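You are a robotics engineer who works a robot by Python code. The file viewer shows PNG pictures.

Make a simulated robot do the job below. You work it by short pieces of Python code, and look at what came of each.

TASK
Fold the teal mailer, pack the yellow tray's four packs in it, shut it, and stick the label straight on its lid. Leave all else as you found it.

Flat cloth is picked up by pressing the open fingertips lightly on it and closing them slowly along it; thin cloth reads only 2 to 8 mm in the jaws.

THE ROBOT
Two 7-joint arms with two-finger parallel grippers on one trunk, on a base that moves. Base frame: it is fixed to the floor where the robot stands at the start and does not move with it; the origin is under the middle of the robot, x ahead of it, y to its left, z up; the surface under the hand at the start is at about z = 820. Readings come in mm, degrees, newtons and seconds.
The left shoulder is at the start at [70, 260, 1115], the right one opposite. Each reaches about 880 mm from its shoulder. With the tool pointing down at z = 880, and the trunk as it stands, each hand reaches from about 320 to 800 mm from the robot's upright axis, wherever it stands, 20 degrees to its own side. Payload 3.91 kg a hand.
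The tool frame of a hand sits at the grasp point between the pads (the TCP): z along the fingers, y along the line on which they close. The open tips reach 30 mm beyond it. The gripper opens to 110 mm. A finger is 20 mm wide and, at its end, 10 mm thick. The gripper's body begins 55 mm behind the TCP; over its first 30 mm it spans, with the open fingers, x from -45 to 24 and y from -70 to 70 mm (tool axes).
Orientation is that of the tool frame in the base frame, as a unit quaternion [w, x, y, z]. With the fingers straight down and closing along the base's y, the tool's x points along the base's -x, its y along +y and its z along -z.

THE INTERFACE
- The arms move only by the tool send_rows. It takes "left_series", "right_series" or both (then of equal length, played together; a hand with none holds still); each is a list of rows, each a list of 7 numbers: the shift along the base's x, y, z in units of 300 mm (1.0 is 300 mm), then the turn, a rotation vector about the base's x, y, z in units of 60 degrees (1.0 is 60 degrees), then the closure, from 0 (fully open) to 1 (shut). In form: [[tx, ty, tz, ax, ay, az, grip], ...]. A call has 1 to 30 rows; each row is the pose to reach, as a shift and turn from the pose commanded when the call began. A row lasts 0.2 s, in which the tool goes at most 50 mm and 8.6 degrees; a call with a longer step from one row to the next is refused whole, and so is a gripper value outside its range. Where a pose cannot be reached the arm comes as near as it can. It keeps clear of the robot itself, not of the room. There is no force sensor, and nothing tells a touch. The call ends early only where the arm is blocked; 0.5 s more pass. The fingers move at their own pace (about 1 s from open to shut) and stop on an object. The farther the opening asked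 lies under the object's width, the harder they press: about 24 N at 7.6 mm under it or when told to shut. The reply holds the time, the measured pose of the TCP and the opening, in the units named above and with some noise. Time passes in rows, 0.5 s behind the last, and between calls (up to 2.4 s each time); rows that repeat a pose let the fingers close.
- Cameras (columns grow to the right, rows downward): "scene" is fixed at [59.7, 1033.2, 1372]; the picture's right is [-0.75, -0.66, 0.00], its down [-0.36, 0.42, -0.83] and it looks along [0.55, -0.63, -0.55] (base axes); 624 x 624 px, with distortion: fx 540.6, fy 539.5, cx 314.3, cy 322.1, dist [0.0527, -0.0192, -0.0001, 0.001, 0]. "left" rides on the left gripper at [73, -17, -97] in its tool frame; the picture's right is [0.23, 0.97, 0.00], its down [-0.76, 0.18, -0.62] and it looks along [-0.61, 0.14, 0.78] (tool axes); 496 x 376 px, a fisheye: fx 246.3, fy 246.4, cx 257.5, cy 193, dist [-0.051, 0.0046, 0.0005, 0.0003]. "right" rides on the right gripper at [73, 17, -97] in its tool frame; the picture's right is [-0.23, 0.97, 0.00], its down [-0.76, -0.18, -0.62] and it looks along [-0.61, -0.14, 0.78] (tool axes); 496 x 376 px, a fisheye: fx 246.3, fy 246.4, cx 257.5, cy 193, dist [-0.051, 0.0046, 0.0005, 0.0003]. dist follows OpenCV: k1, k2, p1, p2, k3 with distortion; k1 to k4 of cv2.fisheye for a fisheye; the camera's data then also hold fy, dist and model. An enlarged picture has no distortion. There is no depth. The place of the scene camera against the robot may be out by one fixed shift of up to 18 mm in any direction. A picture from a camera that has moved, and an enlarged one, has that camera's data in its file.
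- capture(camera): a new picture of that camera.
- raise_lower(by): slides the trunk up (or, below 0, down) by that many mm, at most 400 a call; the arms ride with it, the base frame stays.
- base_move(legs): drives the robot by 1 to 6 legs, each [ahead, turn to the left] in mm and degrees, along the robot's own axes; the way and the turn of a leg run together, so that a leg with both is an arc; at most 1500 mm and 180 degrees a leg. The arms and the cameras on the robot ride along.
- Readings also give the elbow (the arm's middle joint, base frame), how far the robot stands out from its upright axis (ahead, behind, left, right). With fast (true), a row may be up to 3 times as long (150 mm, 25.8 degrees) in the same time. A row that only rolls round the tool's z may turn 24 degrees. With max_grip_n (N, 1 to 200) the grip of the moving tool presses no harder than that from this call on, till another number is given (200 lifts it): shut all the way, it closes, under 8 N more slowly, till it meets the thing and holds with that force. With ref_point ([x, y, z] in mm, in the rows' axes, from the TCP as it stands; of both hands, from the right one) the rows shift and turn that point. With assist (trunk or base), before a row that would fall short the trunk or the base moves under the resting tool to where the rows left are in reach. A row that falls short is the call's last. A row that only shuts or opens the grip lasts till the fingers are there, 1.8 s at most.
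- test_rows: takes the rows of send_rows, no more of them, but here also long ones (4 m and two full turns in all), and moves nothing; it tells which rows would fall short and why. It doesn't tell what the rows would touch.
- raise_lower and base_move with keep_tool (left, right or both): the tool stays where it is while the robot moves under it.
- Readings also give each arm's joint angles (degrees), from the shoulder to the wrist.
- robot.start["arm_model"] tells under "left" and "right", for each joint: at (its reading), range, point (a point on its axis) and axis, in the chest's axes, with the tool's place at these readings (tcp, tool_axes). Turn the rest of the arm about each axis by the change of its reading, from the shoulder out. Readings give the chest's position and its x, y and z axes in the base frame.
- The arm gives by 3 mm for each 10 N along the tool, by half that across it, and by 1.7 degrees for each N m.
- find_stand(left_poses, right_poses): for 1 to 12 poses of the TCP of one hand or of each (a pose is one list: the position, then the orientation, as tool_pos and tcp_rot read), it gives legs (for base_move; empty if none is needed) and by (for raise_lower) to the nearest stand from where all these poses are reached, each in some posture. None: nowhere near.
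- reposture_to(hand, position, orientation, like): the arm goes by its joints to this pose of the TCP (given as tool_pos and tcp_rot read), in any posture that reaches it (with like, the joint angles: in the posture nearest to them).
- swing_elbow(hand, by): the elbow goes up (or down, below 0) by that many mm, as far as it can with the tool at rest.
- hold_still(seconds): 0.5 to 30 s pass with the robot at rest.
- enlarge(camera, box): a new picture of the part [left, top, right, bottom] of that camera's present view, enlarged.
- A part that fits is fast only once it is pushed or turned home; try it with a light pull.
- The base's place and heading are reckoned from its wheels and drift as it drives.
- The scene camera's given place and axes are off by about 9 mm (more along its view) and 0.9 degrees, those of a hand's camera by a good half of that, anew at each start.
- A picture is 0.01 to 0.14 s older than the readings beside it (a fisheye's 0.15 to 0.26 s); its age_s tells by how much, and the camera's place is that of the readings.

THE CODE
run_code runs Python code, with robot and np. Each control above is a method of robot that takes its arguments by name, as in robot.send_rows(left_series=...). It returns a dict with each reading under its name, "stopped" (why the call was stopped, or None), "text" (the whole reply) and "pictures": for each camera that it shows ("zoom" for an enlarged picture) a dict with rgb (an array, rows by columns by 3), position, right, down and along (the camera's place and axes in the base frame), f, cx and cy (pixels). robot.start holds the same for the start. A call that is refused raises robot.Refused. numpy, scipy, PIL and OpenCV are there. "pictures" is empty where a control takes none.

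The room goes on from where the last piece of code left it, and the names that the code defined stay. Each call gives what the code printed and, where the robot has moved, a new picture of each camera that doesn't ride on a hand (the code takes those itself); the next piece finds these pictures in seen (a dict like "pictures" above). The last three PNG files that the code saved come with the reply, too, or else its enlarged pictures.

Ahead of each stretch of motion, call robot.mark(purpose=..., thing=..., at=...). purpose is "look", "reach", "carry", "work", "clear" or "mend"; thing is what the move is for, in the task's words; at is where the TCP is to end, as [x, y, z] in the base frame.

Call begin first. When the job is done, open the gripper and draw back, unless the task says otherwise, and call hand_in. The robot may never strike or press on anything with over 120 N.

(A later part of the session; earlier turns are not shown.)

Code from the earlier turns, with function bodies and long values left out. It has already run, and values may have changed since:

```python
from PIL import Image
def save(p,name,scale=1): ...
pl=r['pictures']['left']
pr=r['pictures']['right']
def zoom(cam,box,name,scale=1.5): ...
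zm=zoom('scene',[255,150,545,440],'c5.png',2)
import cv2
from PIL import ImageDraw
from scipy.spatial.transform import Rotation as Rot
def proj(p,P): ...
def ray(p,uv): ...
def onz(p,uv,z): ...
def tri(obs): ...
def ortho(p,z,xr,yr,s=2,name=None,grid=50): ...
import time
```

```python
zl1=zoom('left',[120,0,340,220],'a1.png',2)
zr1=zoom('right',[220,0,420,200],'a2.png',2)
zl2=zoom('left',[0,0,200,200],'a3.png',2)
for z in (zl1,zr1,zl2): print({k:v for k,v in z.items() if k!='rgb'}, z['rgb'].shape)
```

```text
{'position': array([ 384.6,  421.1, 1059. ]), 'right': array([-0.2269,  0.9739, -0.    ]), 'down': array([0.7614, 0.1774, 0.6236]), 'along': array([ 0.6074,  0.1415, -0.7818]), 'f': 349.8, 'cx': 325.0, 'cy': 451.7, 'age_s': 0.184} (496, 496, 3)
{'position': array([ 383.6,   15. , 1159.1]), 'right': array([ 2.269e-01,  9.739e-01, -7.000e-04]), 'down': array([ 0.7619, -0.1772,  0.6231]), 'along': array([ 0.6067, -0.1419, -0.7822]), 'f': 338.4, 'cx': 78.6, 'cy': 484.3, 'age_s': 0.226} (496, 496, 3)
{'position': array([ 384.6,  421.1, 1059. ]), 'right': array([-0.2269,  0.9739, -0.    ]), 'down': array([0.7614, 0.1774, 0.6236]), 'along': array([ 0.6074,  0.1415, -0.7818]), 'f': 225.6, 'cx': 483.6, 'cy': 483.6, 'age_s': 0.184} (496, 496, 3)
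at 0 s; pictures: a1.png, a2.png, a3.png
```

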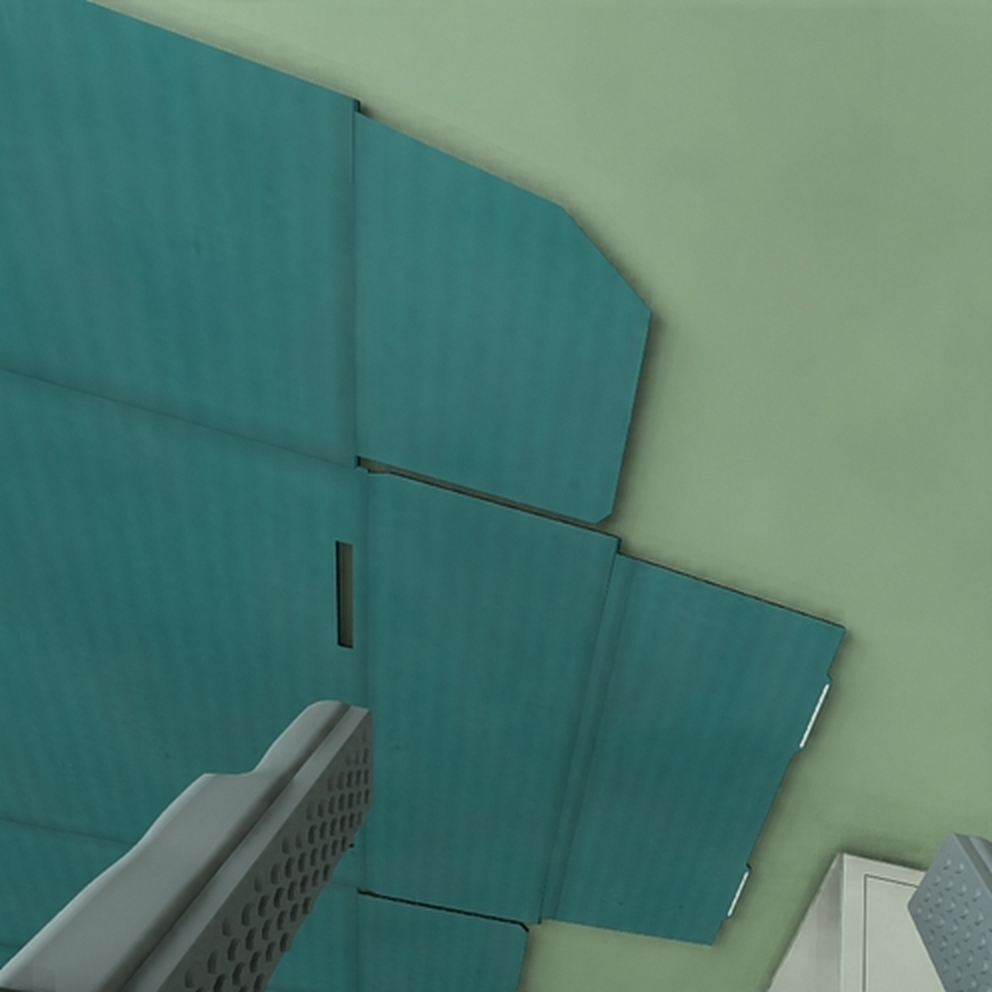

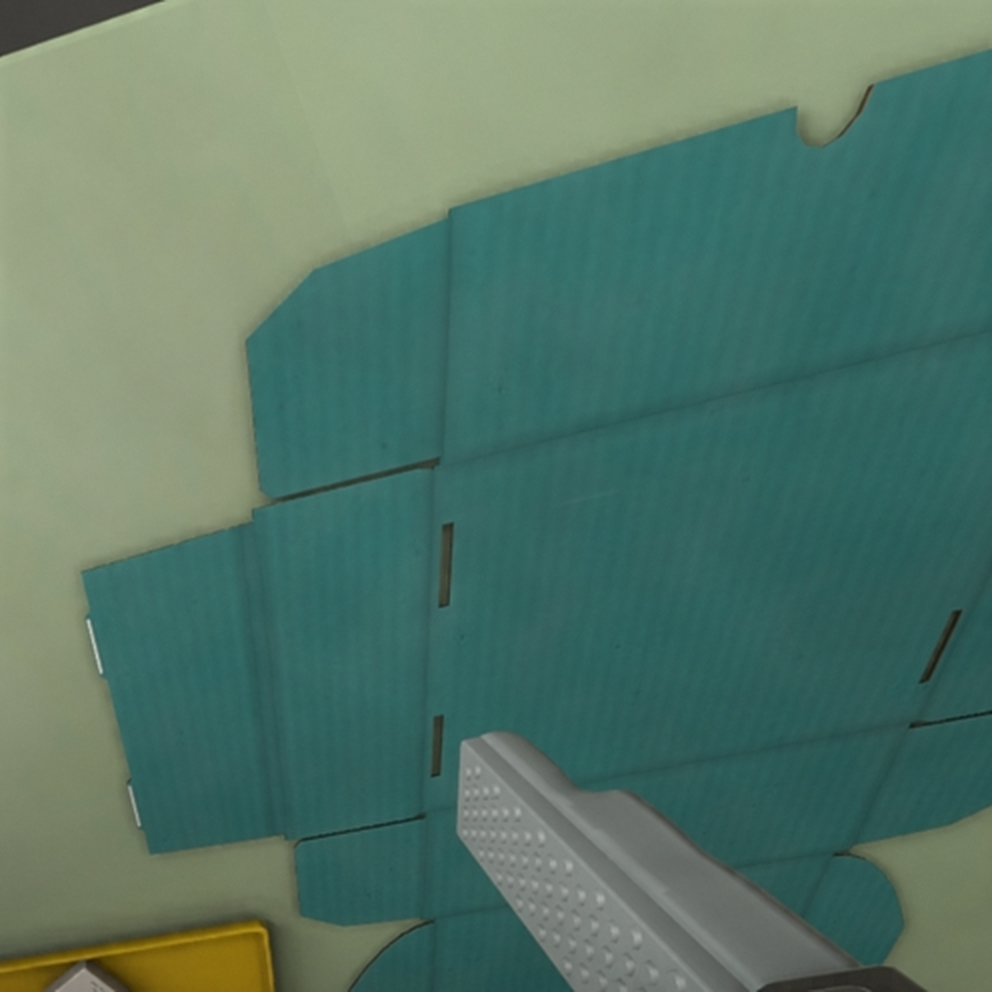

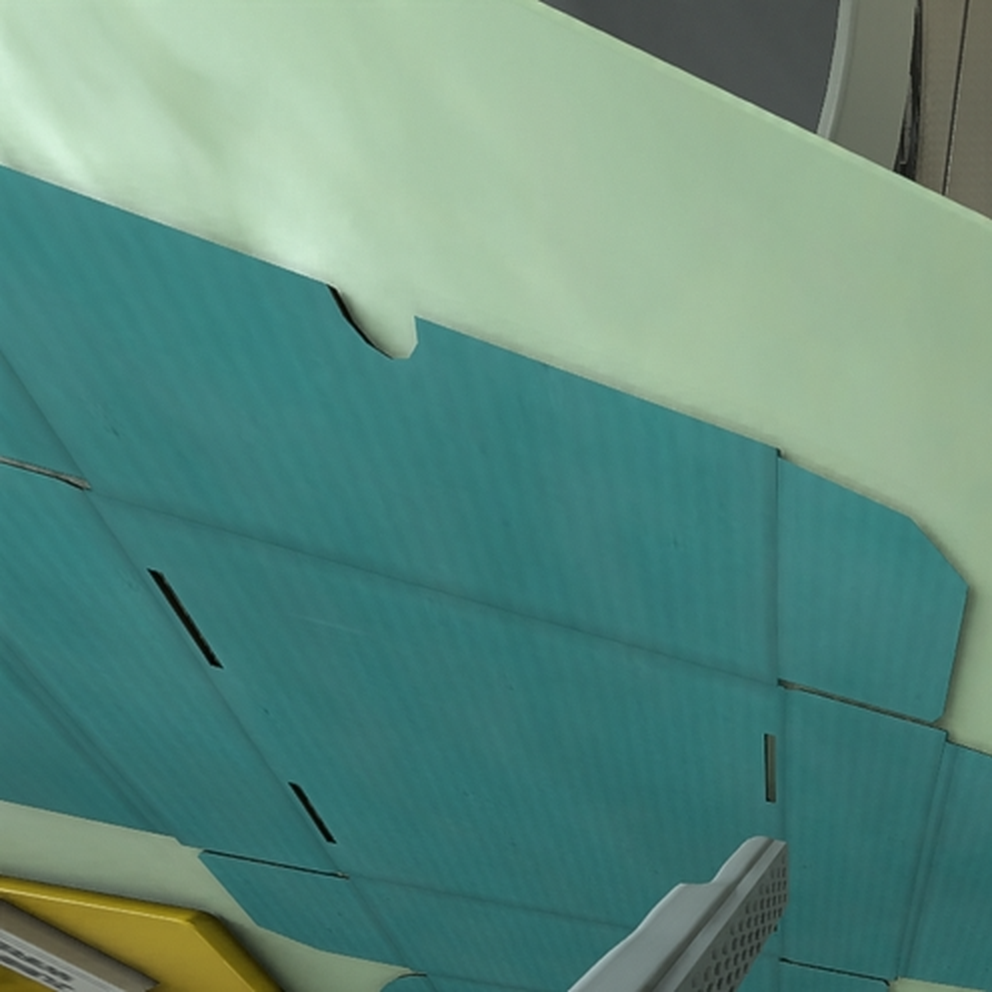

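```python
def tiles(cam,box,size,step=None):
    step=step or int(size*0.85); out=[]
    xs=list(range(box[0],box[2]-size,step))+[box[2]-size]; ys=list(range(box[1],box[3]-size,step))+[box[3]-size]
    for y in ys:
        for x in xs:
            try: out.append(robot.enlarge(camera=cam,box=[x,y,x+size,y+size])['pictures']['zoom'])
            except Exception as e: print('tile',x,y,e)
    return out
def sample(ts,P,fix=None):
    out=np.zeros(P.shape[:-1]+(3,),np.uint8); best=np.zeros(P.shape[:-1])
    for p in ts:
        q=fix(p) if fix else p
        uv=proj(q,P).astype(np.float32); h,w=p['rgb'].shape[:2]
        m=np.minimum(np.minimum(uv[...,0],w-1-uv[...,0]),np.minimum(uv[...,1],h-1-uv[...,1]))
        m=np.where((P-q['position'])@q['along']>1,m,-1)
        sc=np.where(m>1,p['f']+np.minimum(m,30)*5,0)
        sel=sc>best
        if sel.any():
            im=cv2.remap(p['rgb'],uv[...,0],uv[...,1],cv2.INTER_CUBIC); out[sel]=im[sel]; best[sel]=sc[sel]
    return out
def orthoM(ts,z,xr,yr,s=2,name=None,grid=50,fix=None):
    xs=xr[1]-np.arange(int((xr[1]-xr[0])*s))/s; ys=yr[1]-np.arange(int((yr[1]-yr[0])*s))/s
    Y,X=np.meshgrid(ys,xs); P=np.stack([X,Y,np.full_like(X,z)],-1)
    im=Image.fromarray(sample(ts,P,fix)); d=ImageDraw.Draw(im,'RGBA')
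    if grid:
      for x in range(int(np.ceil(xr[0]/grid))*grid,int(xr[1]),grid):
        d.line([(0,(xr[1]-x)*s),(im.width,(xr[1]-x)*s)],fill=(255,255,0,60)); d.text((2,(xr[1]-x)*s),str(x),fill=(255,0,0,255))
      for y in range(int(np.ceil(yr[0]/grid))*grid,int(yr[1]),grid):
        d.line([((yr[1]-y)*s,0),((yr[1]-y)*s,im.height)],fill=(255,255,0,60)); d.text(((yr[1]-y)*s+2,2),str(y),fill=(255,0,0,255))
    if name: im.save(name)
    return im
t0=time.time()
TS0=tiles('scene',[255,130,560,390],104)
TL0=tiles('left',[0,0,496,300],100)
TR0=tiles('right',[0,0,496,300],100)
print(len(TS0),len(TL0),len(TR0),time.time()-t0)
print(robot.capture(camera='scene')['text'])
orthoM(TS0,823,(280,930),(-120,530),2,'o1.png',grid=0)
orthoM(TL0,823,(280,930),(-120,530),2,'o2.png',grid=0)
orthoM(TR0,823,(280,930),(-120,530),2,'o3.png',grid=0)
```

```text
12 24 24 82.9251594543457
taken
at 0 s; pictures: o1.png, o2.png, o3.png
```

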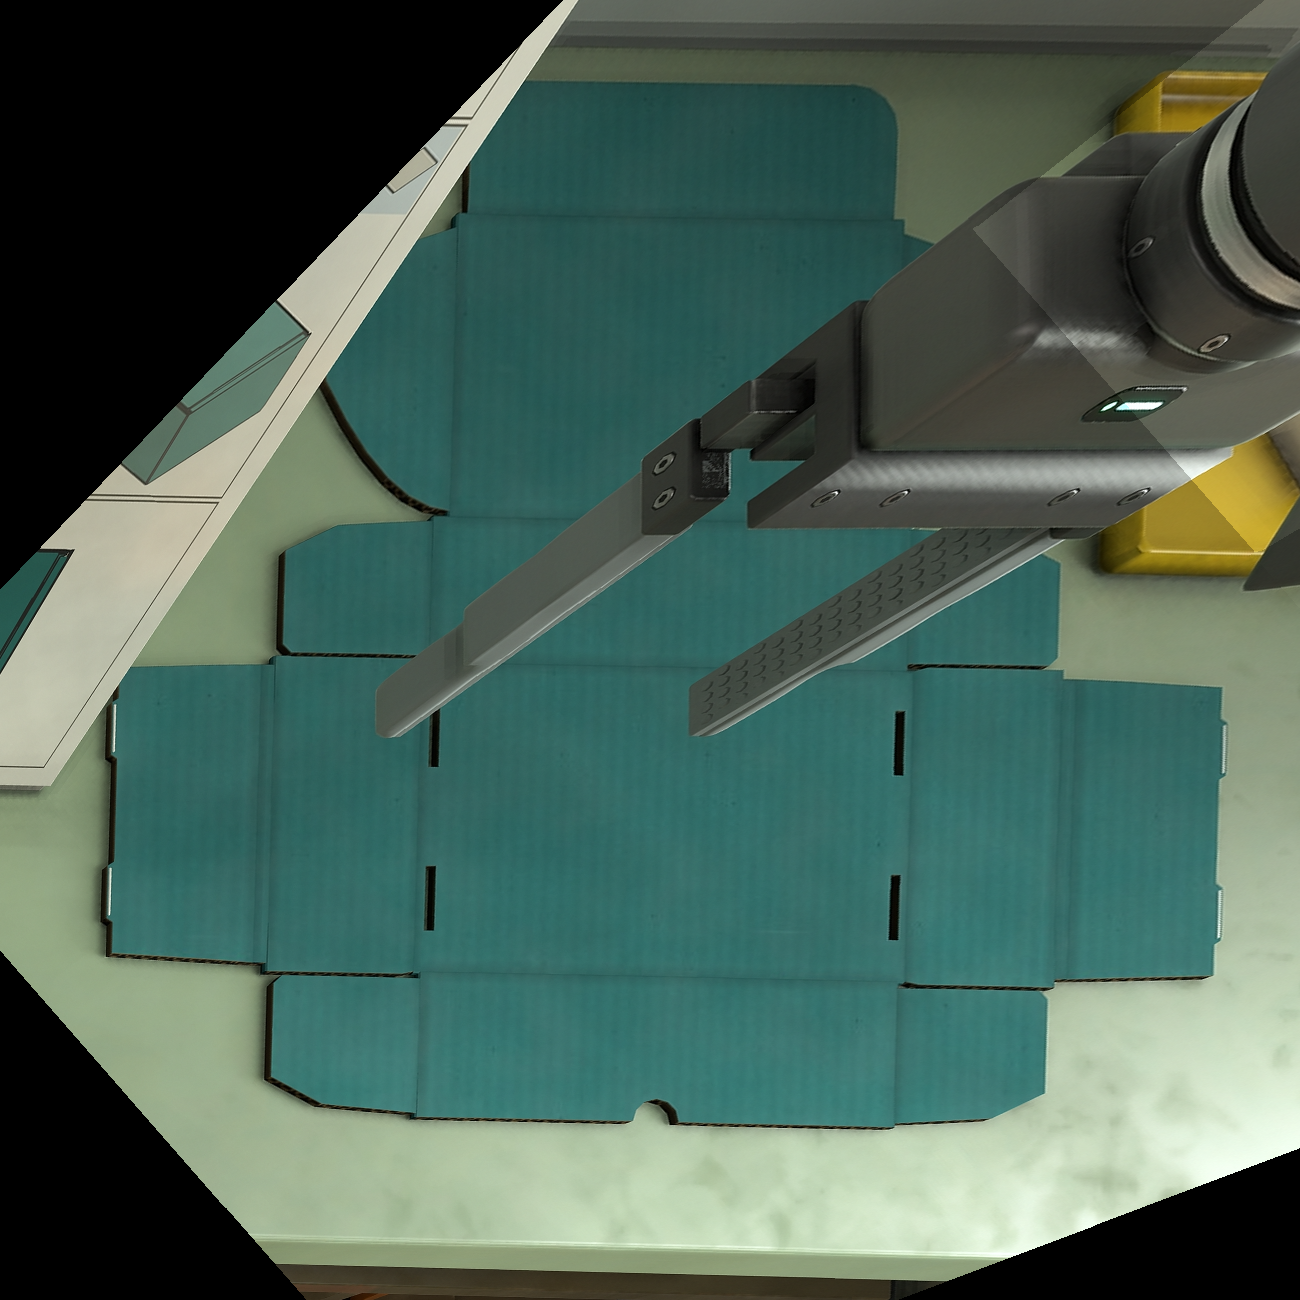

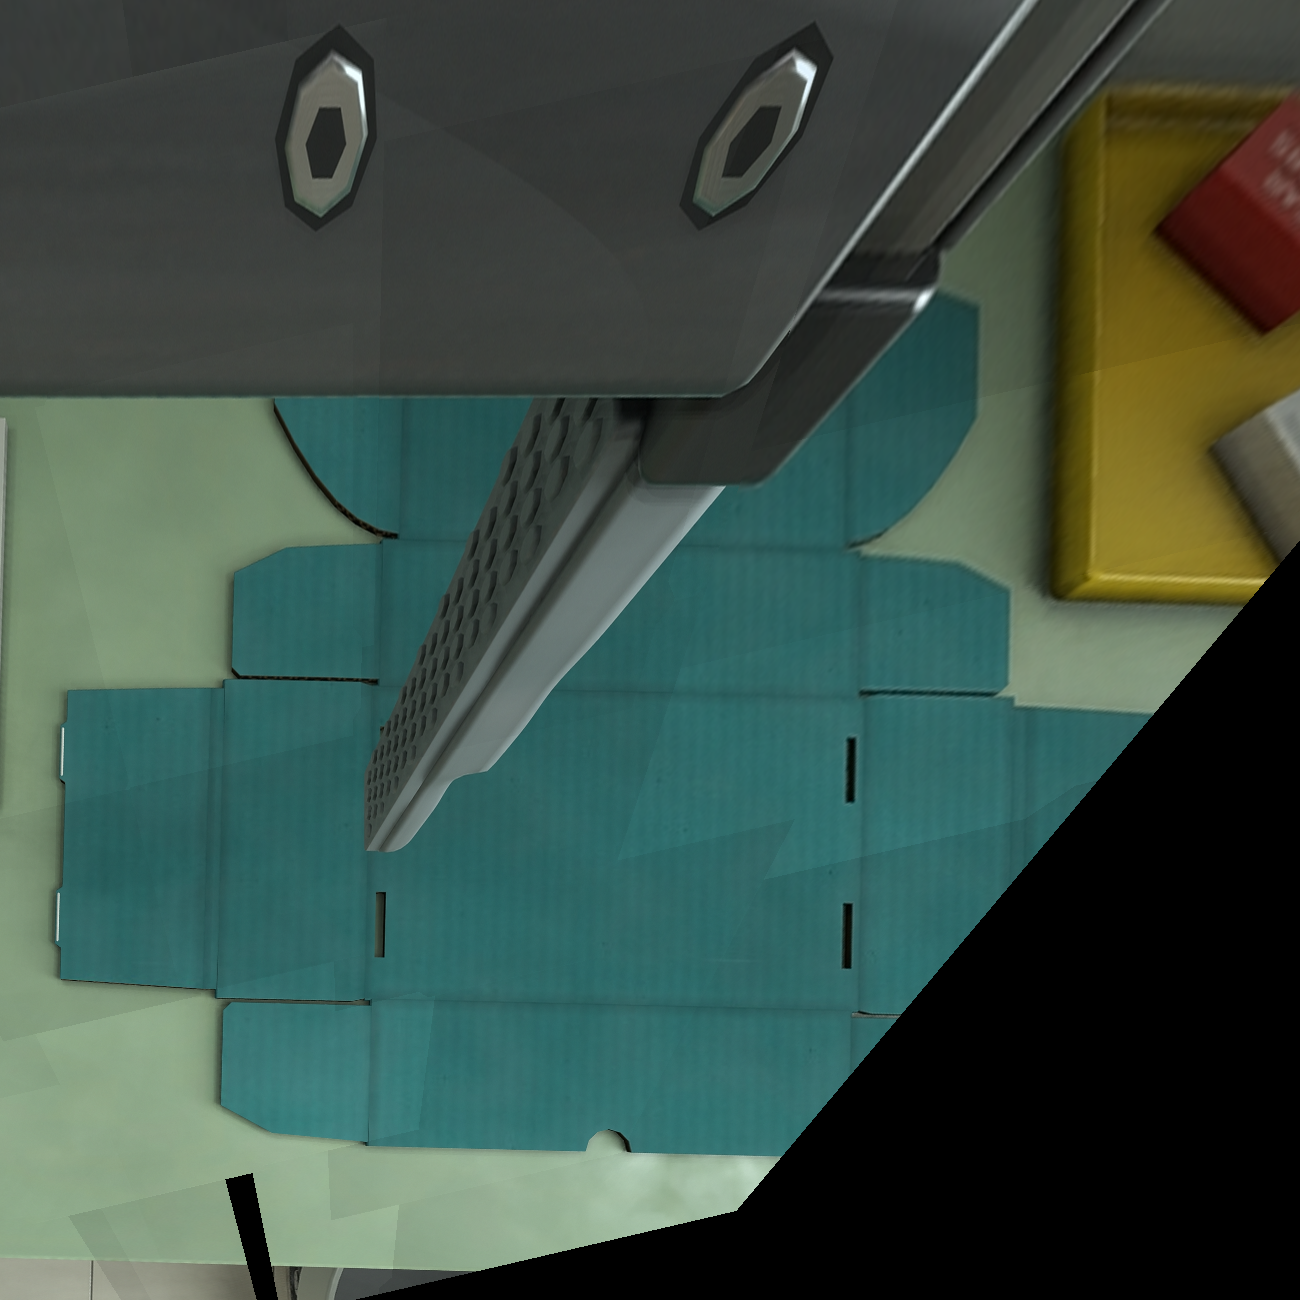

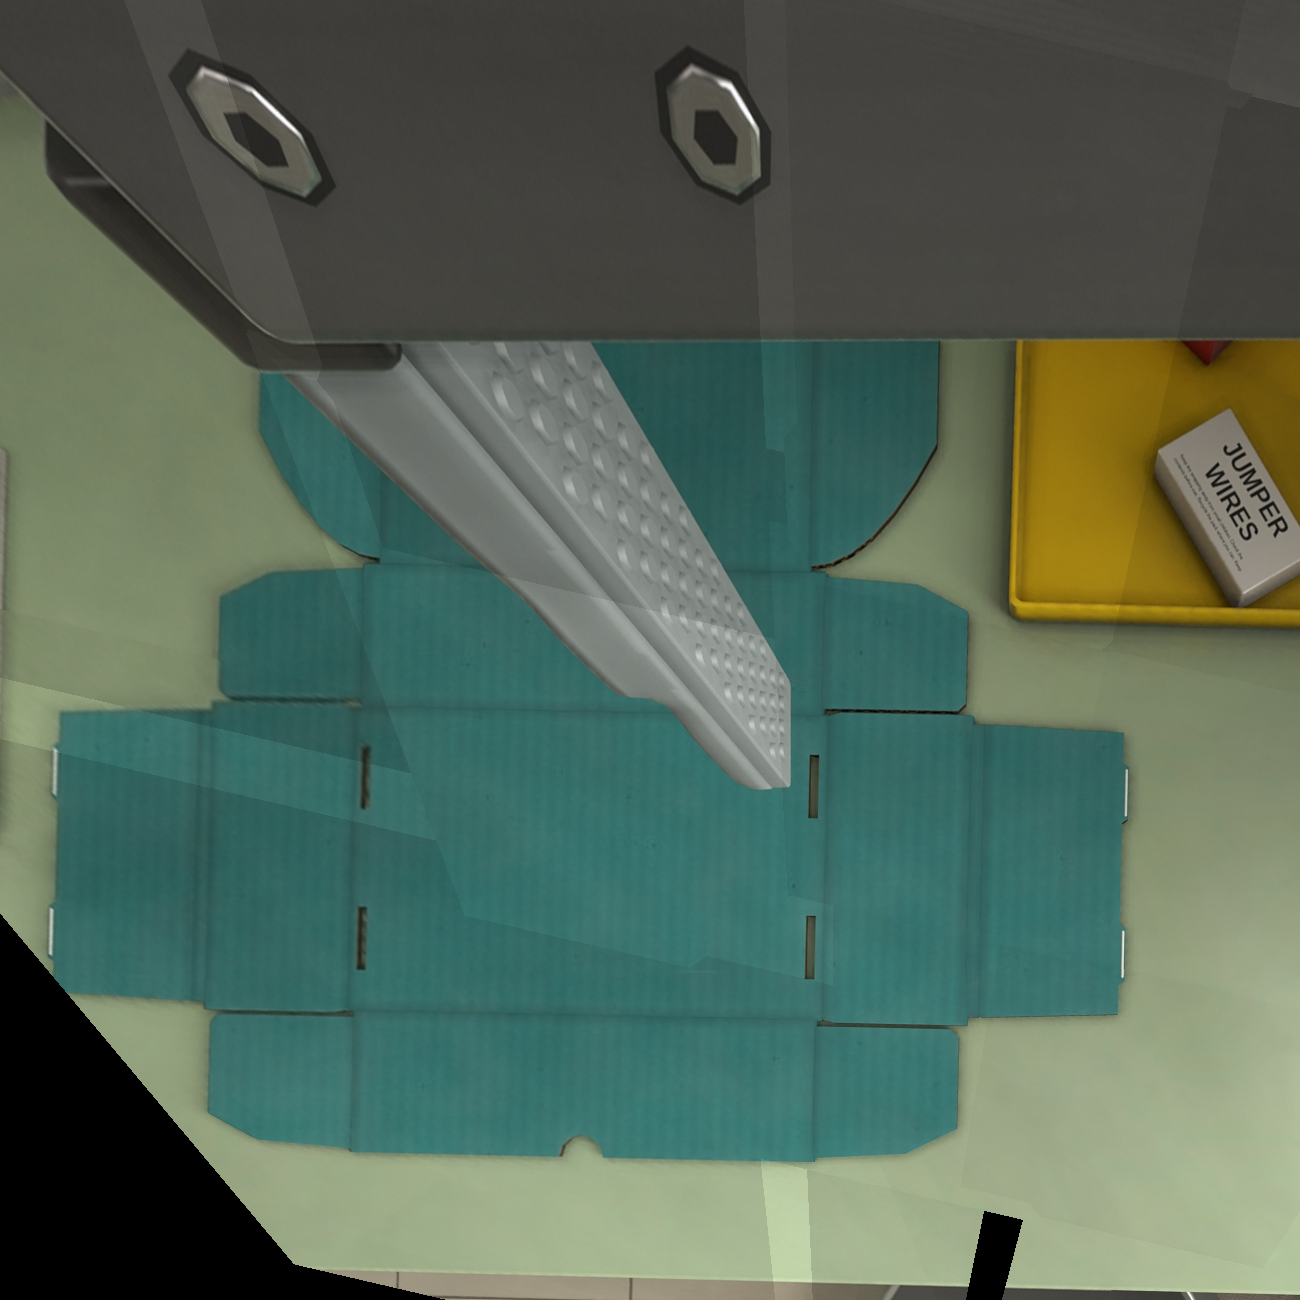

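```python
def q2R(q): return Rot.from_quat([q[1],q[2],q[3],q[0]]).as_matrix()
def R2q(R):
    q=Rot.from_matrix(R).as_quat(); return [q[3],q[0],q[1],q[2]]
# nominal mounts (tool frame)
def mk(r,d,a):
    M=np.array([r,d,a],float).T; U,S,Vt=np.linalg.svd(M); return U@Vt
Rd=np.diag([-1.,1,-1])
MNT={'left':(np.array([73,-17,-97.]),Rd.T@mk([-0.2269,0.9739,0],[0.7614,0.1774,0.6236],[0.6074,0.1415,-0.7818])),
     'right':(np.array([73,17,-97.]),Rd.T@mk([0.2269,0.9739,0],[0.7614,-0.1774,0.6236],[0.6074,-0.1415,-0.7818]))}
def intool(h,dp=np.zeros(3),dr=np.zeros(3)):
    def f(p):
        q=dict(p); R=Rot.from_rotvec(np.radians(dr)).as_matrix()@MNT[h][1]
        q['position']=MNT[h][0]+dp; q['right'],q['down'],q['along']=R[:,0],R[:,1],R[:,2]; return q
    return f
def padview(ts,fix,y,s=10,xr=(-20,20),zr=(-60,40)):
    xs=xr[0]+np.arange(int((xr[1]-xr[0])*s))/s; zs=zr[0]+np.arange(int((zr[1]-zr[0])*s))/s
    X,Z=np.meshgrid(xs,zs); P=np.stack([X,np.full_like(X,y),Z],-1)
    im=Image.fromarray(sample(ts,P,fix)); d=ImageDraw.Draw(im,'RGBA')
    for x in (-10,0,10): d.line([((x-xr[0])*s,0),((x-xr[0])*s,im.height)],fill=(255,0,0,120))
    for z in (-50,-25,0,30): d.line([(0,(z-zr[0])*s),(im.width,(z-zr[0])*s)],fill=(255,0,0,120))
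    return im
def hcat(ims):
    W=sum(i.width for i in ims);H=max(i.height for i in ims);o=Image.new('RGB',(W,H));x=0
    for i in ims:o.paste(i,(x,0));x+=i.width
    return o
hcat([padview(TL0,intool('left'),-55),padview(TL0,intool('left'),55),padview(TR0,intool('right'),-55),padview(TR0,intool('right'),55)]).save('a1.png')
```

```text
at 0 s; pictures: a1.png
```

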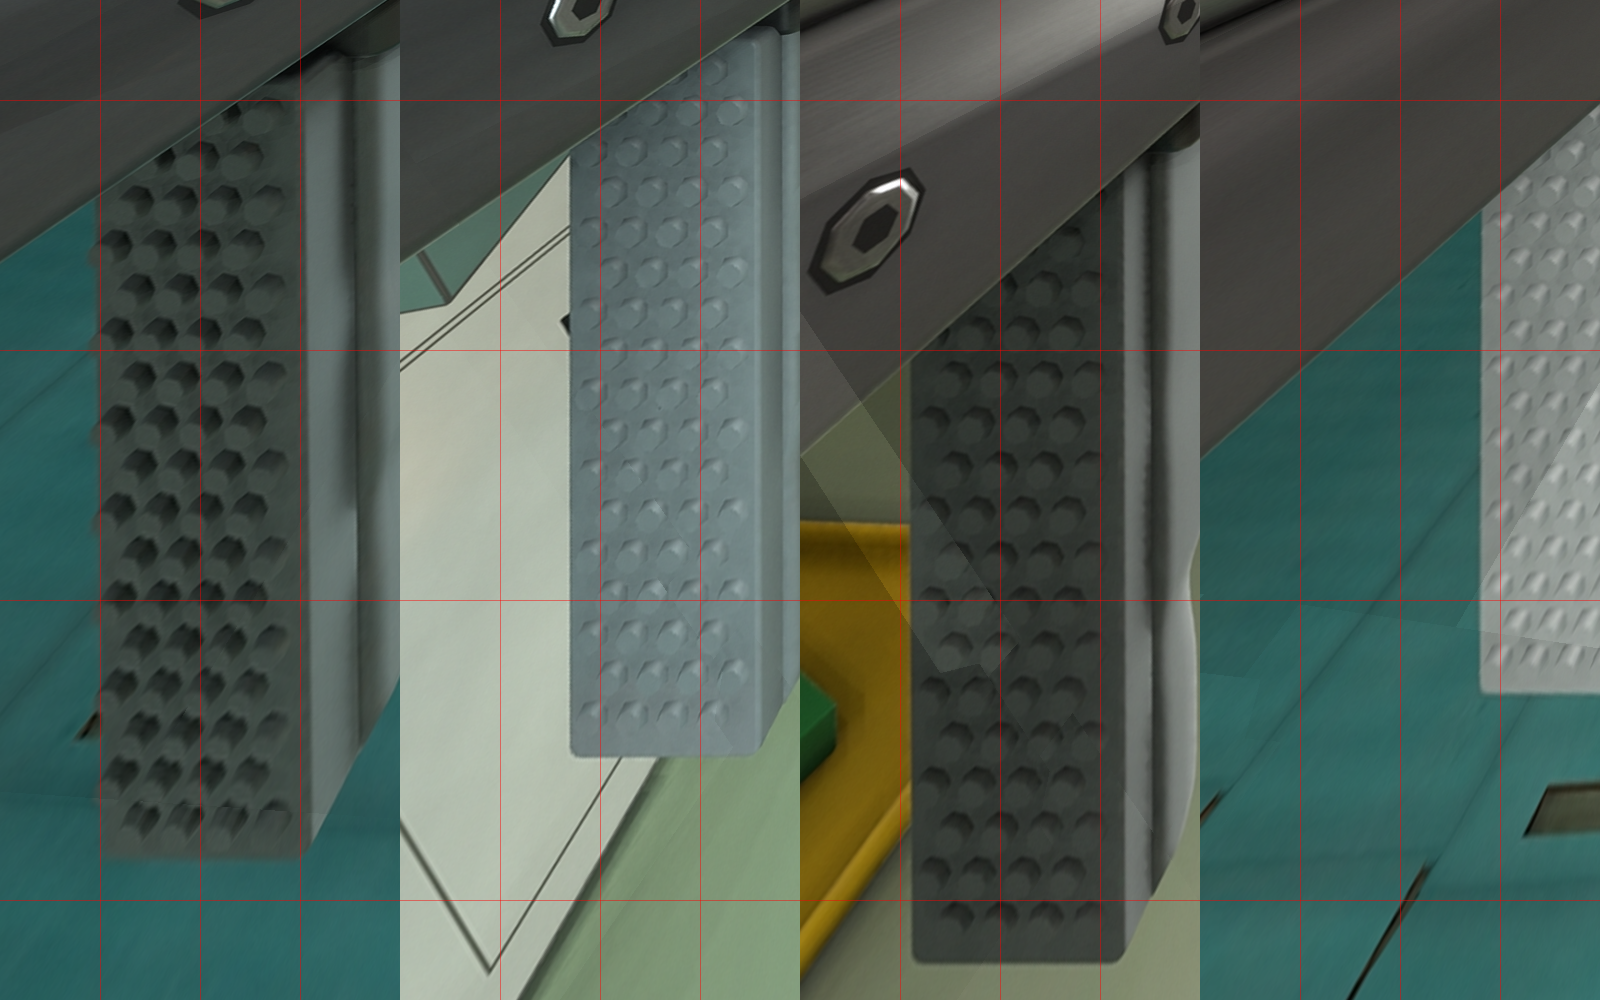

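```python
from scipy.optimize import least_squares
S0=robot.start
# pad observations: (hand, nominal-plane point, kind, value)
padobs=[]
def po(h,y,u,v,x=None,z=None): padobs.append((h,np.array([u/10-20,y,v/10-60]),y,x,z))
po('left',-55,130,860,z=30);po('left',-55,290,860,z=30);po('left',-55,100,840,x=-10);po('left',-55,96,220,x=-10);po('left',-55,311,830,x=10);po('left',-55,305,110,x=10)
po('left',55,185,757,z=30);po('left',55,345,757,z=30);po('left',55,170,740,x=-10);po('left',55,170,170,x=-10);po('left',55,362,730,x=10);po('left',55,358,60,x=10)
po('right',-55,125,963,z=30);po('right',-55,310,963,z=30);po('right',-55,112,940,x=-10);po('right',-55,111,370,x=-10);po('right',-55,325,930,x=10);po('right',-55,324,200,x=10)
po('right',55,290,692,z=30);po('right',55,395,693,z=30);po('right',55,281,680,x=-10);po('right',55,282,230,x=-10)
feat={
 'slotFL':{'scene':(430,898.5),'left':(380.5,924.5),'right':(362,938)},
 'slotFR':{'scene':(894.5,907.5),'left':(847.5,936),'right':(810.5,947.5)},
 'slotBR':{'scene':(900,743),'left':(851,770),'right':(814,786.5)},
 'fwL':{'scene':(417,1116),'left':(367,1145),'right':(350,1151)},
 'fwR':{'scene':(894,1127),'right':(815,1161)},
 'notchL':{'scene':(632,1121),'left':(586,1151),'right':(561,1156)},
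 'iwLF':{'scene':(112,955),'left':(62,979)},
 'iwLB':{'left':(68,690),'right':(62,713)},
 'iwRB':{'scene':(1222,688),'right':(1124,733)},
 'iwRF':{'scene':(1213,975),'right':(1117,1014)},
 'owLB':{'scene':(275,657),'left':(224,680),'right':(213,702)},
 'owLF':{'scene':(265,971),'left':(217,997),'right':(205,1008)},
 'owRB':{'scene':(1063,671),'left':(1015,698),'right':(974,716)},
 'owRF':{'scene':(1054,987),'right':(967,1025)},
 'eBR':{'scene':(1060,563),'left':(1009,590),'right':(968,611)},
 'eBL':{'scene':(286,550),'left':(235,573),'right':(220,597)},
 'eFL':{'scene':(271,1078),'left':(221,1104),'right':(209,1112)},
 'eFR':{'scene':(1044,1093),'right':(957,1128)},
}
camn={'scene':TS0[0],'left':TL0[0],'right':TR0[0]}
def cam_corr(name,par):
    p=camn[name]; 
    if name=='scene': dp=par[:3]; dR=Rot.from_rotvec(np.radians(par[3:])).as_matrix()
    else: dp=Rd@par[:3]; dR=Rd@Rot.from_rotvec(np.radians(par[3:])).as_matrix()@Rd.T
    return p['position']+dp,dR
names=list(feat)
def res(v,verbose=False):
    par={'left':v[0:6],'right':v[6:12],'scene':v[12:18]}; zt=v[18]; r=[]
    for h,P,y,x,z in padobs:
        d=Rot.from_rotvec(np.radians(par[h][3:])).as_matrix()@(P-MNT[h][0]); o=MNT[h][0]+par[h][:3]
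        Q=o+d*(y+np.sign(y)*v[19]-o[1])/d[1]
        r.append(((Q[0]-x) if x is not None else (Q[2]-z))/0.3)
    for n in names:
        Qs=[]
        for c,(u,w) in feat[n].items():
            P=np.array([930-w/2,530-u/2,823]); o,dR=cam_corr(c,par[c]); d=dR@(P-camn[c]['position'])
            Qs.append((o+d*(zt-o[2])/d[2])[:2])
        m=np.mean(Qs,0)
        for Q in Qs: r+=list((Q-m)/0.5)
        if verbose: print(n,m.round(1),np.round(Qs-m,1).tolist())
    r+=list(v[0:3]/4)+list(v[3:6]/0.4)+list(v[6:9]/4)+list(v[9:12]/0.4)+list(v[12:15]/12)+list(v[15:18]/0.7)+[(zt-823)/3,(v[19]-0.3)/0.3]
    return np.array(r)
v0=np.zeros(20);v0[18]=823
sol=least_squares(res,v0); v=sol.x; print(v.round(2),sol.cost); print((res(v,True)[:len(padobs)]*0.3).round(2))
print(np.sqrt(np.diag(np.linalg.inv(sol.jac.T@sol.jac))).round(2))
hcat([padview(TL0,intool('left',v[0:3],v[3:6]),-55.3),padview(TL0,intool('left',v[0:3],v[3:6]),55.3),padview(TR0,intool('right',v[6:9],v[9:12]),-55.3),padview(TR0,intool('right',v[6:9],v[9:12]),55.3)]).save('a1.png')
```

```text
[-3.4000e+00 -2.7400e+00  9.9400e+00 -1.1000e-01 -2.4000e-01 -9.0000e-02
 -6.9800e+00 -5.8100e+00  3.0700e+00 -1.3000e-01 -5.0000e-02  1.6000e-01
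  2.3000e-01  9.7000e-01 -8.4600e+00  4.5000e-01  1.5000e-01  8.0000e-02
  8.2323e+02  6.4000e-01] 20.99667661149153
slotFL [468.7 341. ] [[0.1, -0.2], [-0.0, 0.0], [-0.1, 0.2]]
slotFR [463.3 118.1] [[0.1, -0.2], [0.0, -0.2], [-0.2, 0.3]]
slotBR [543.  116.1] [[0.0, -0.3], [-0.0, -0.1], [0.0, 0.4]]
fwL [363.1 347.1] [[0.2, -0.6], [0.0, 0.3], [-0.2, 0.3]]
fwR [357.3 117.1] [[-0.1, 0.5], [0.1, -0.5]]
notchL [360.4 242.9] [[0.2, 0.3], [0.1, 0.1], [-0.2, -0.3]]
iwLF [442.2 493.8] [[-0.2, 0.2], [0.2, -0.2]]
iwLB [581.2 490.7] [[0.2, 0.3], [-0.2, -0.3]]
iwRB [568.8 -37.3] [[-0.2, -0.2], [0.2, 0.2]]
iwRF [430.  -33.7] [[0.2, -0.5], [-0.2, 0.5]]
owLB [586.2 415.8] [[0.2, 0.2], [-0.0, 0.4], [-0.1, -0.6]]
owLF [434.  419.6] [[-0.0, 0.5], [-0.1, -0.3], [0.2, -0.2]]
owRB [577.5  37.7] [[-0.2, 0.6], [0.0, -0.1], [0.2, -0.5]]
owRF [424.6  41.3] [[0.1, 0.3], [-0.1, -0.3]]
eBR [629.5  40.1] [[-0.1, -0.0], [-0.1, 0.1], [0.2, -0.1]]
eBL [638.1 411.1] [[0.1, -0.2], [-0.3, -0.2], [0.2, 0.5]]
eFL [382.4 417.2] [[-0.4, -0.3], [0.3, 0.0], [0.1, 0.3]]
eFR [373.5  46.1] [[-0.0, -0.1], [0.0, 0.1]]
[-0.01 -0.02 -0.09  0.02  0.09  0.02 -0.08  0.03  0.03  0.16  0.02 -0.21
 -0.01  0.1   0.11  0.2  -0.15 -0.05 -0.06 -0.02 -0.03 -0.07]
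[0.35 0.22 0.55 0.06 0.1  0.08 0.37 0.16 0.57 0.05 0.1  0.06 1.77 1.11
 1.82 0.06 0.06 0.09 0.74 0.24]
at 0 s; pictures: a1.png
```

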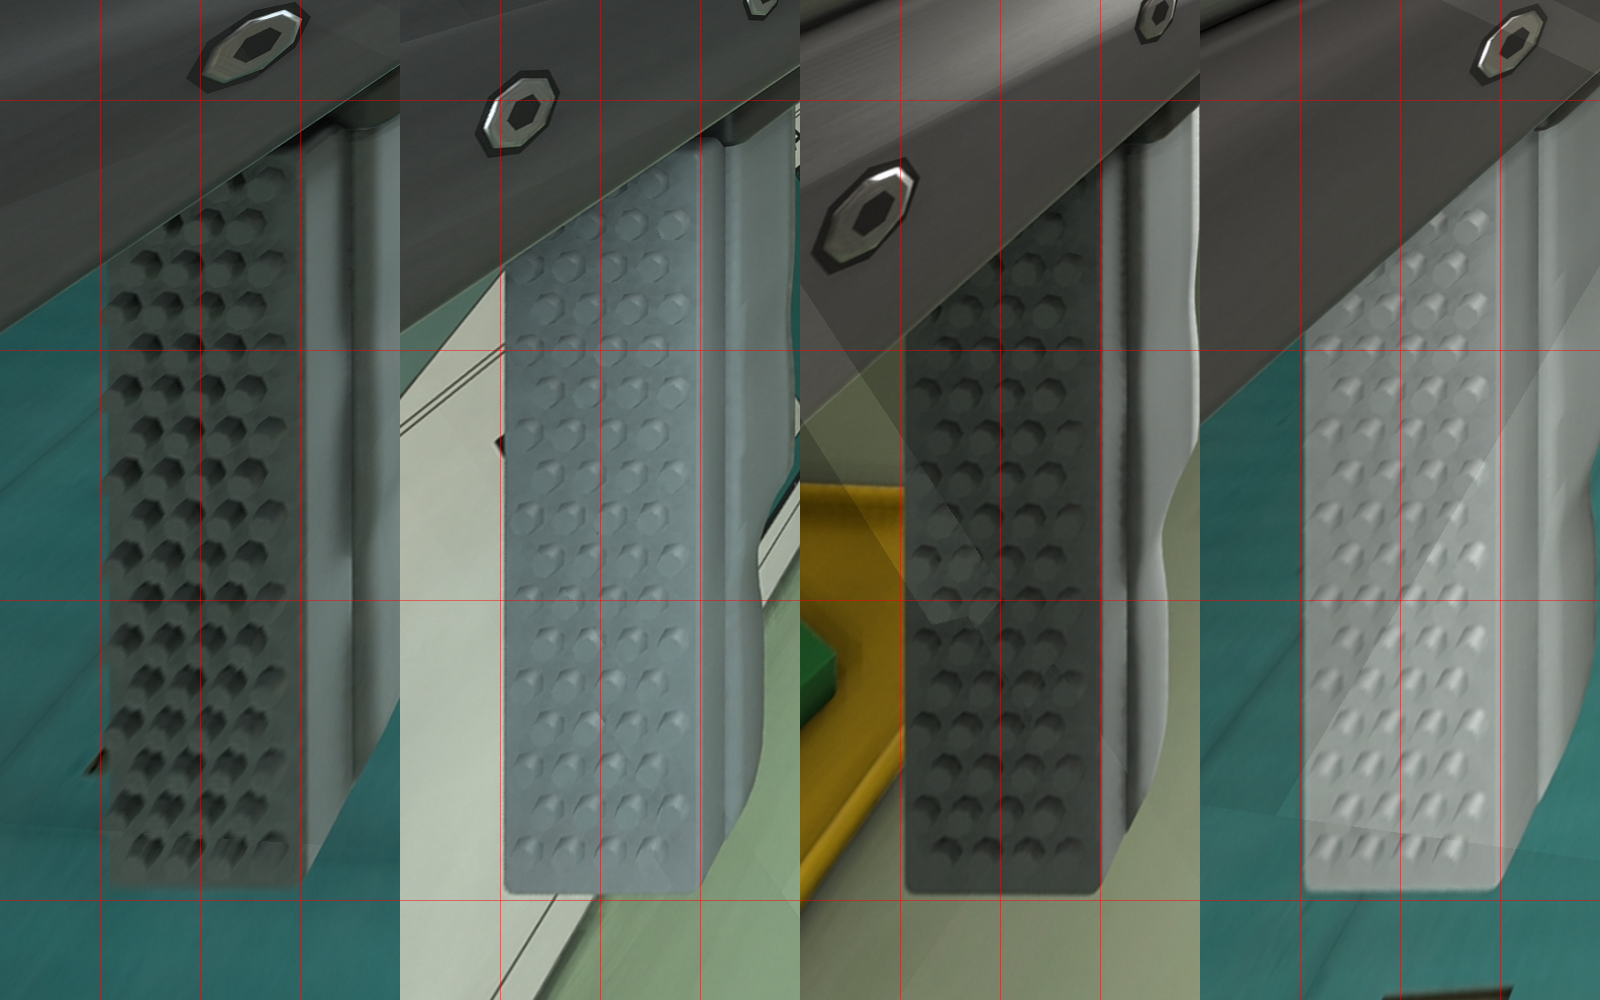

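```python
CAL={'left':v[0:6].copy(),'right':v[6:12].copy(),'scene':v[12:18].copy()}
def corr(p,cam):
    if p.get('fixed'): return p
    q=dict(p); par=CAL[cam]; C=np.array([p['right'],p['down'],p['along']]).T
    dR=Rot.from_rotvec(np.radians(par[3:])).as_matrix()
    if cam=='scene': C2=dR@C; q['position']=p['position']+par[:3]
    else:
        Rt=C@MNT[cam][1].T; C2=Rt@dR@MNT[cam][1]; q['position']=p['position']+Rt@par[:3]
    q['right'],q['down'],q['along']=C2[:,0],C2[:,1],C2[:,2]; q['fixed']=True; return q
def cap(cam): return corr(robot.capture(camera=cam)['pictures'][cam],cam)
def zoom(cam,box,name=None,scale=1.5):
    z=corr(robot.enlarge(camera=cam,box=[int(b) for b in box])['pictures']['zoom'],cam)
    if name: save(z,name,scale)
    return z
TS=[corr(p,'scene') for p in TS0];TL=[corr(p,'left') for p in TL0];TR=[corr(p,'right') for p in TR0]
zs_all=zoom('scene',[0,0,624,624])
orthoM([zs_all]+TS,820,(250,950),(-950,950),0.85,'o1.png',grid=100)
orthoM(TR,820,(250,950),(-950,550),1,'o2.png',grid=100)
zd=zoom('right',[35,215,115,295],'a1.png',1.6)
```

```text
at 0 s; pictures: o1.png, o2.png, a1.png
```

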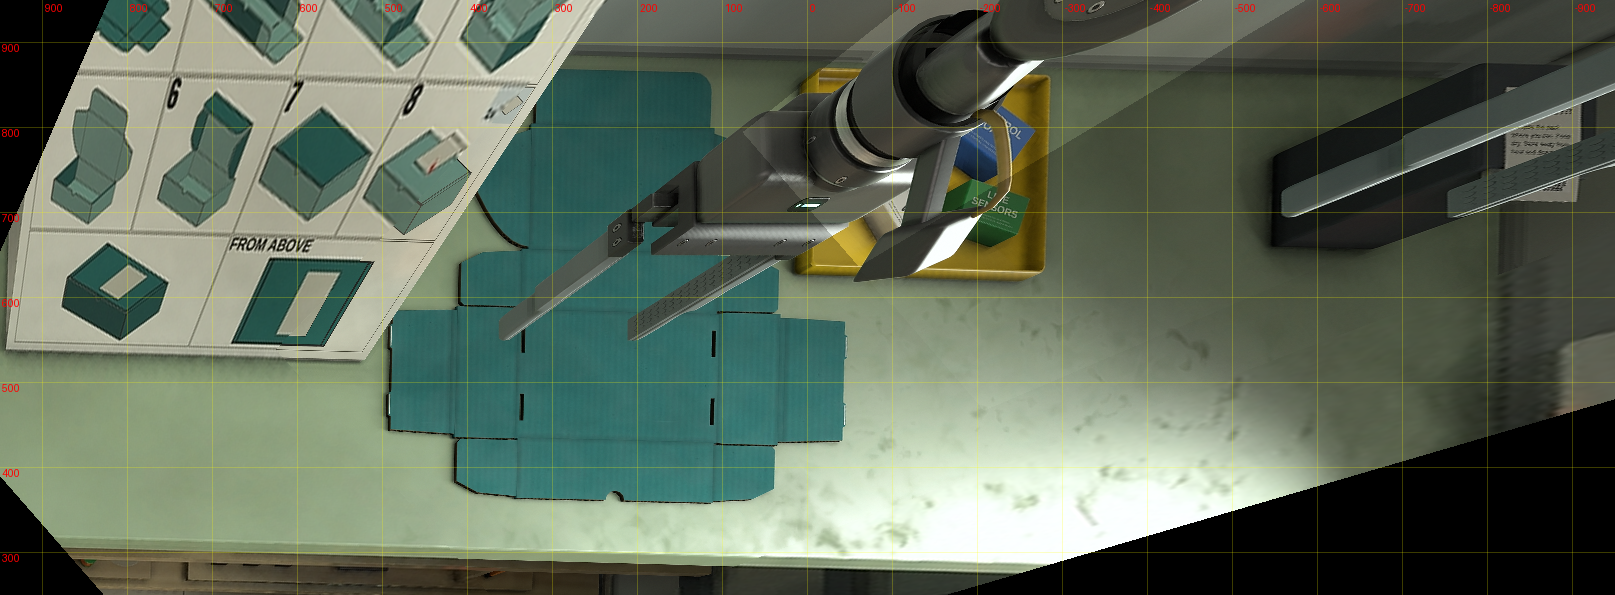

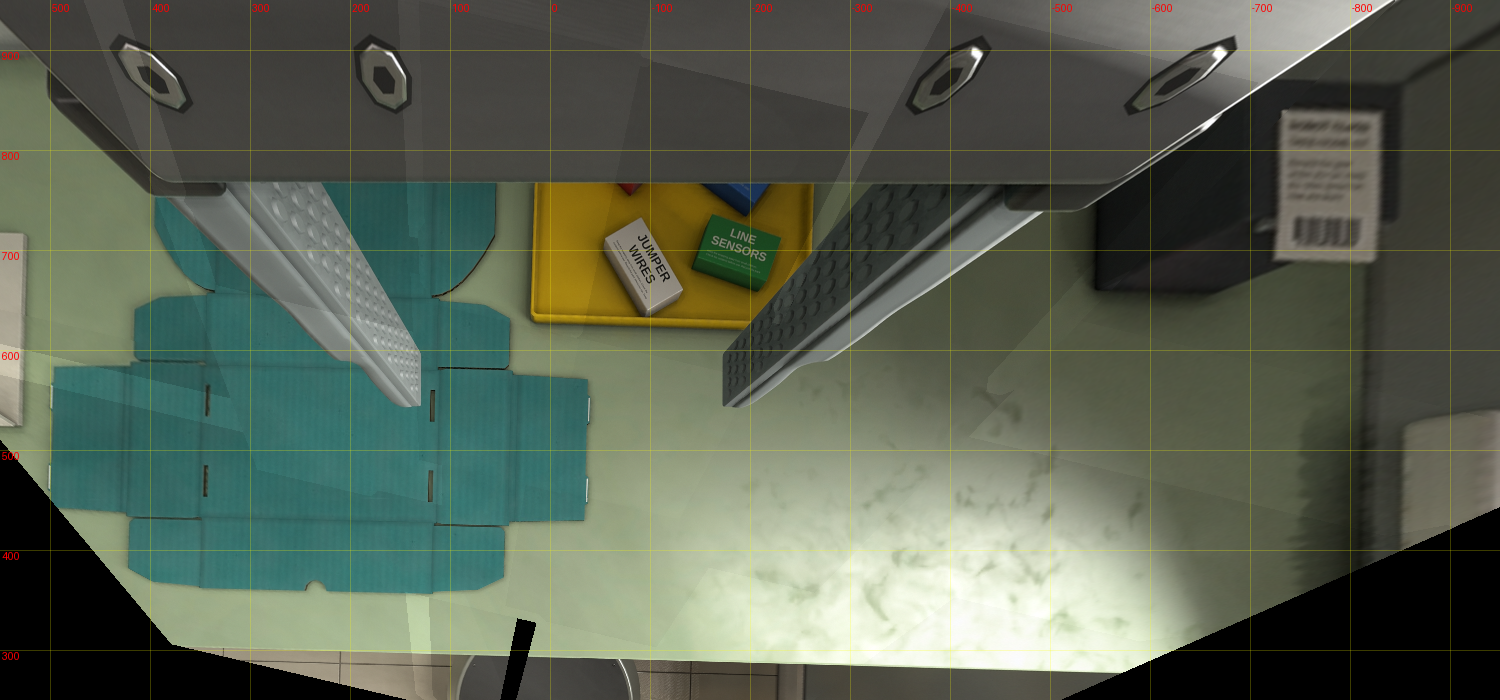

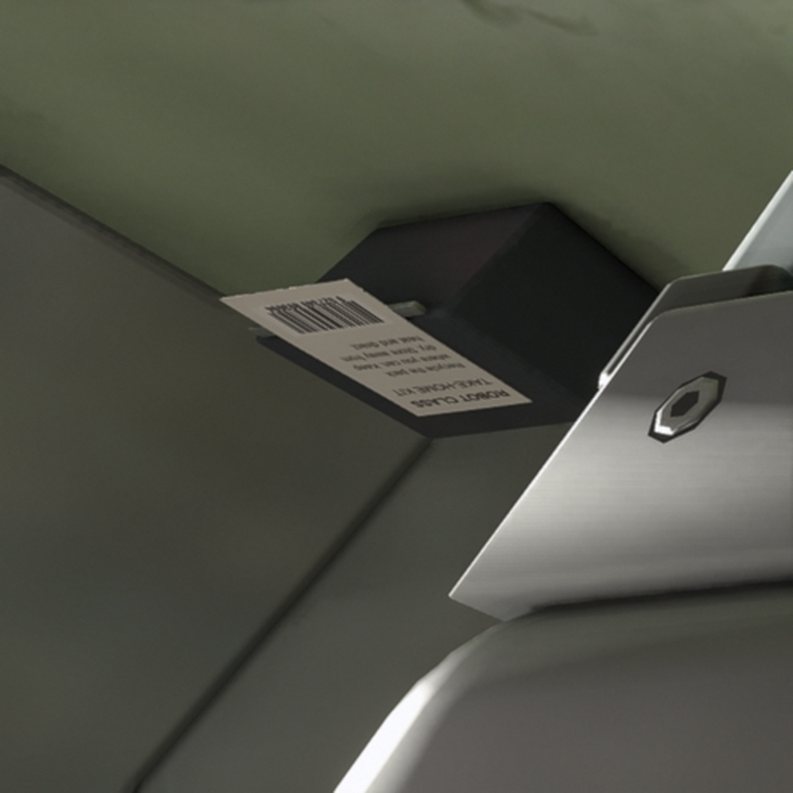

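```python
def Rz(a): return Rot.from_euler('z',a,degrees=True).as_matrix()
def Ry(a): return Rot.from_euler('y',a,degrees=True).as_matrix()
def Rx(a): return Rot.from_euler('x',a,degrees=True).as_matrix()
BOX={'c':np.array([505.85,228.55,820.2]),'yaw':-1.42}
def B(p): return BOX['c']+np.asarray(p,float)@Rz(BOX['yaw']).T
def Binv(p): return (np.asarray(p,float)-BOX['c'])@Rz(BOX['yaw'])
def orthoB(ts,z,xr,yr,s=3,name=None,grid=10,lab=20):
    xs=xr[1]-np.arange(int((xr[1]-xr[0])*s))/s; ys=yr[1]-np.arange(int((yr[1]-yr[0])*s))/s
    Y,X=np.meshgrid(ys,xs); P=B(np.stack([X,Y,np.full_like(X,z)],-1))
    im=Image.fromarray(sample(ts,P)); d=ImageDraw.Draw(im,'RGBA')
    if grid:
      for x in range(int(np.ceil(xr[0]/grid))*grid,int(xr[1]),grid):
        if x%lab==0: d.text((2,(xr[1]-x)*s),str(x),fill=(255,0,0,255))
        d.line([(0,(xr[1]-x)*s),(im.width,(xr[1]-x)*s)],fill=(255,255,0,45 if x%lab==0 else 20))
      for y in range(int(np.ceil(yr[0]/grid))*grid,int(yr[1]),grid):
        if y%lab==0: d.text(((yr[1]-y)*s+2,2),str(y),fill=(255,0,0,255))
        d.line([((yr[1]-y)*s,0),((yr[1]-y)*s,im.height)],fill=(255,255,0,45 if y%lab==0 else 20))
    if name: im.save(name)
    return im
orthoB(TR,3,(-160,180),(-280,-80),4,'o1.png')
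orthoB(TL,3,(-160,180),(80,280),4,'o2.png')
orthoB(TS,3,(120,380),(-190,190),3,'o3.png')
for n in names:
    Qs=[]
    for c,(u,w) in feat[n].items():
        P=np.array([930-w/2,530-u/2,823]); o,dR=cam_corr(c,CAL[c]); d=dR@(P-camn[c]['position']); Qs.append(o+d*(823.2-o[2])/d[2])
    print(n,Binv(np.mean(Qs,0)).round(1))
```

```text
slotFL [-39.9 111.5   3. ]
slotFR [ -39.7 -111.4    3. ]
slotBR [  39.9 -111.5    3. ]
fwL [-145.6  115.     3. ]
fwR [-145.7 -115.2    3. ]
notchL [-145.7   10.7    3. ]
iwLF [-70.2 263.6   3. ]
iwLB [ 68.8 264.    3. ]
iwRB [  69.5 -264.3    3. ]
iwRF [ -69.3 -264.1    3. ]
owLB [ 75.8 189.1   3. ]
owLF [-76.6 189.2   3. ]
owRB [  76.4 -189.1    3. ]
owRF [ -76.5 -189.2    3. ]
eBR [ 128.3 -185.4    3. ]
eBL [127.7 185.8   3. ]
eFL [-128.1  185.6    3. ]
eFR [-127.7 -185.7    3. ]
at 0 s; pictures: o1.png, o2.png, o3.png
```

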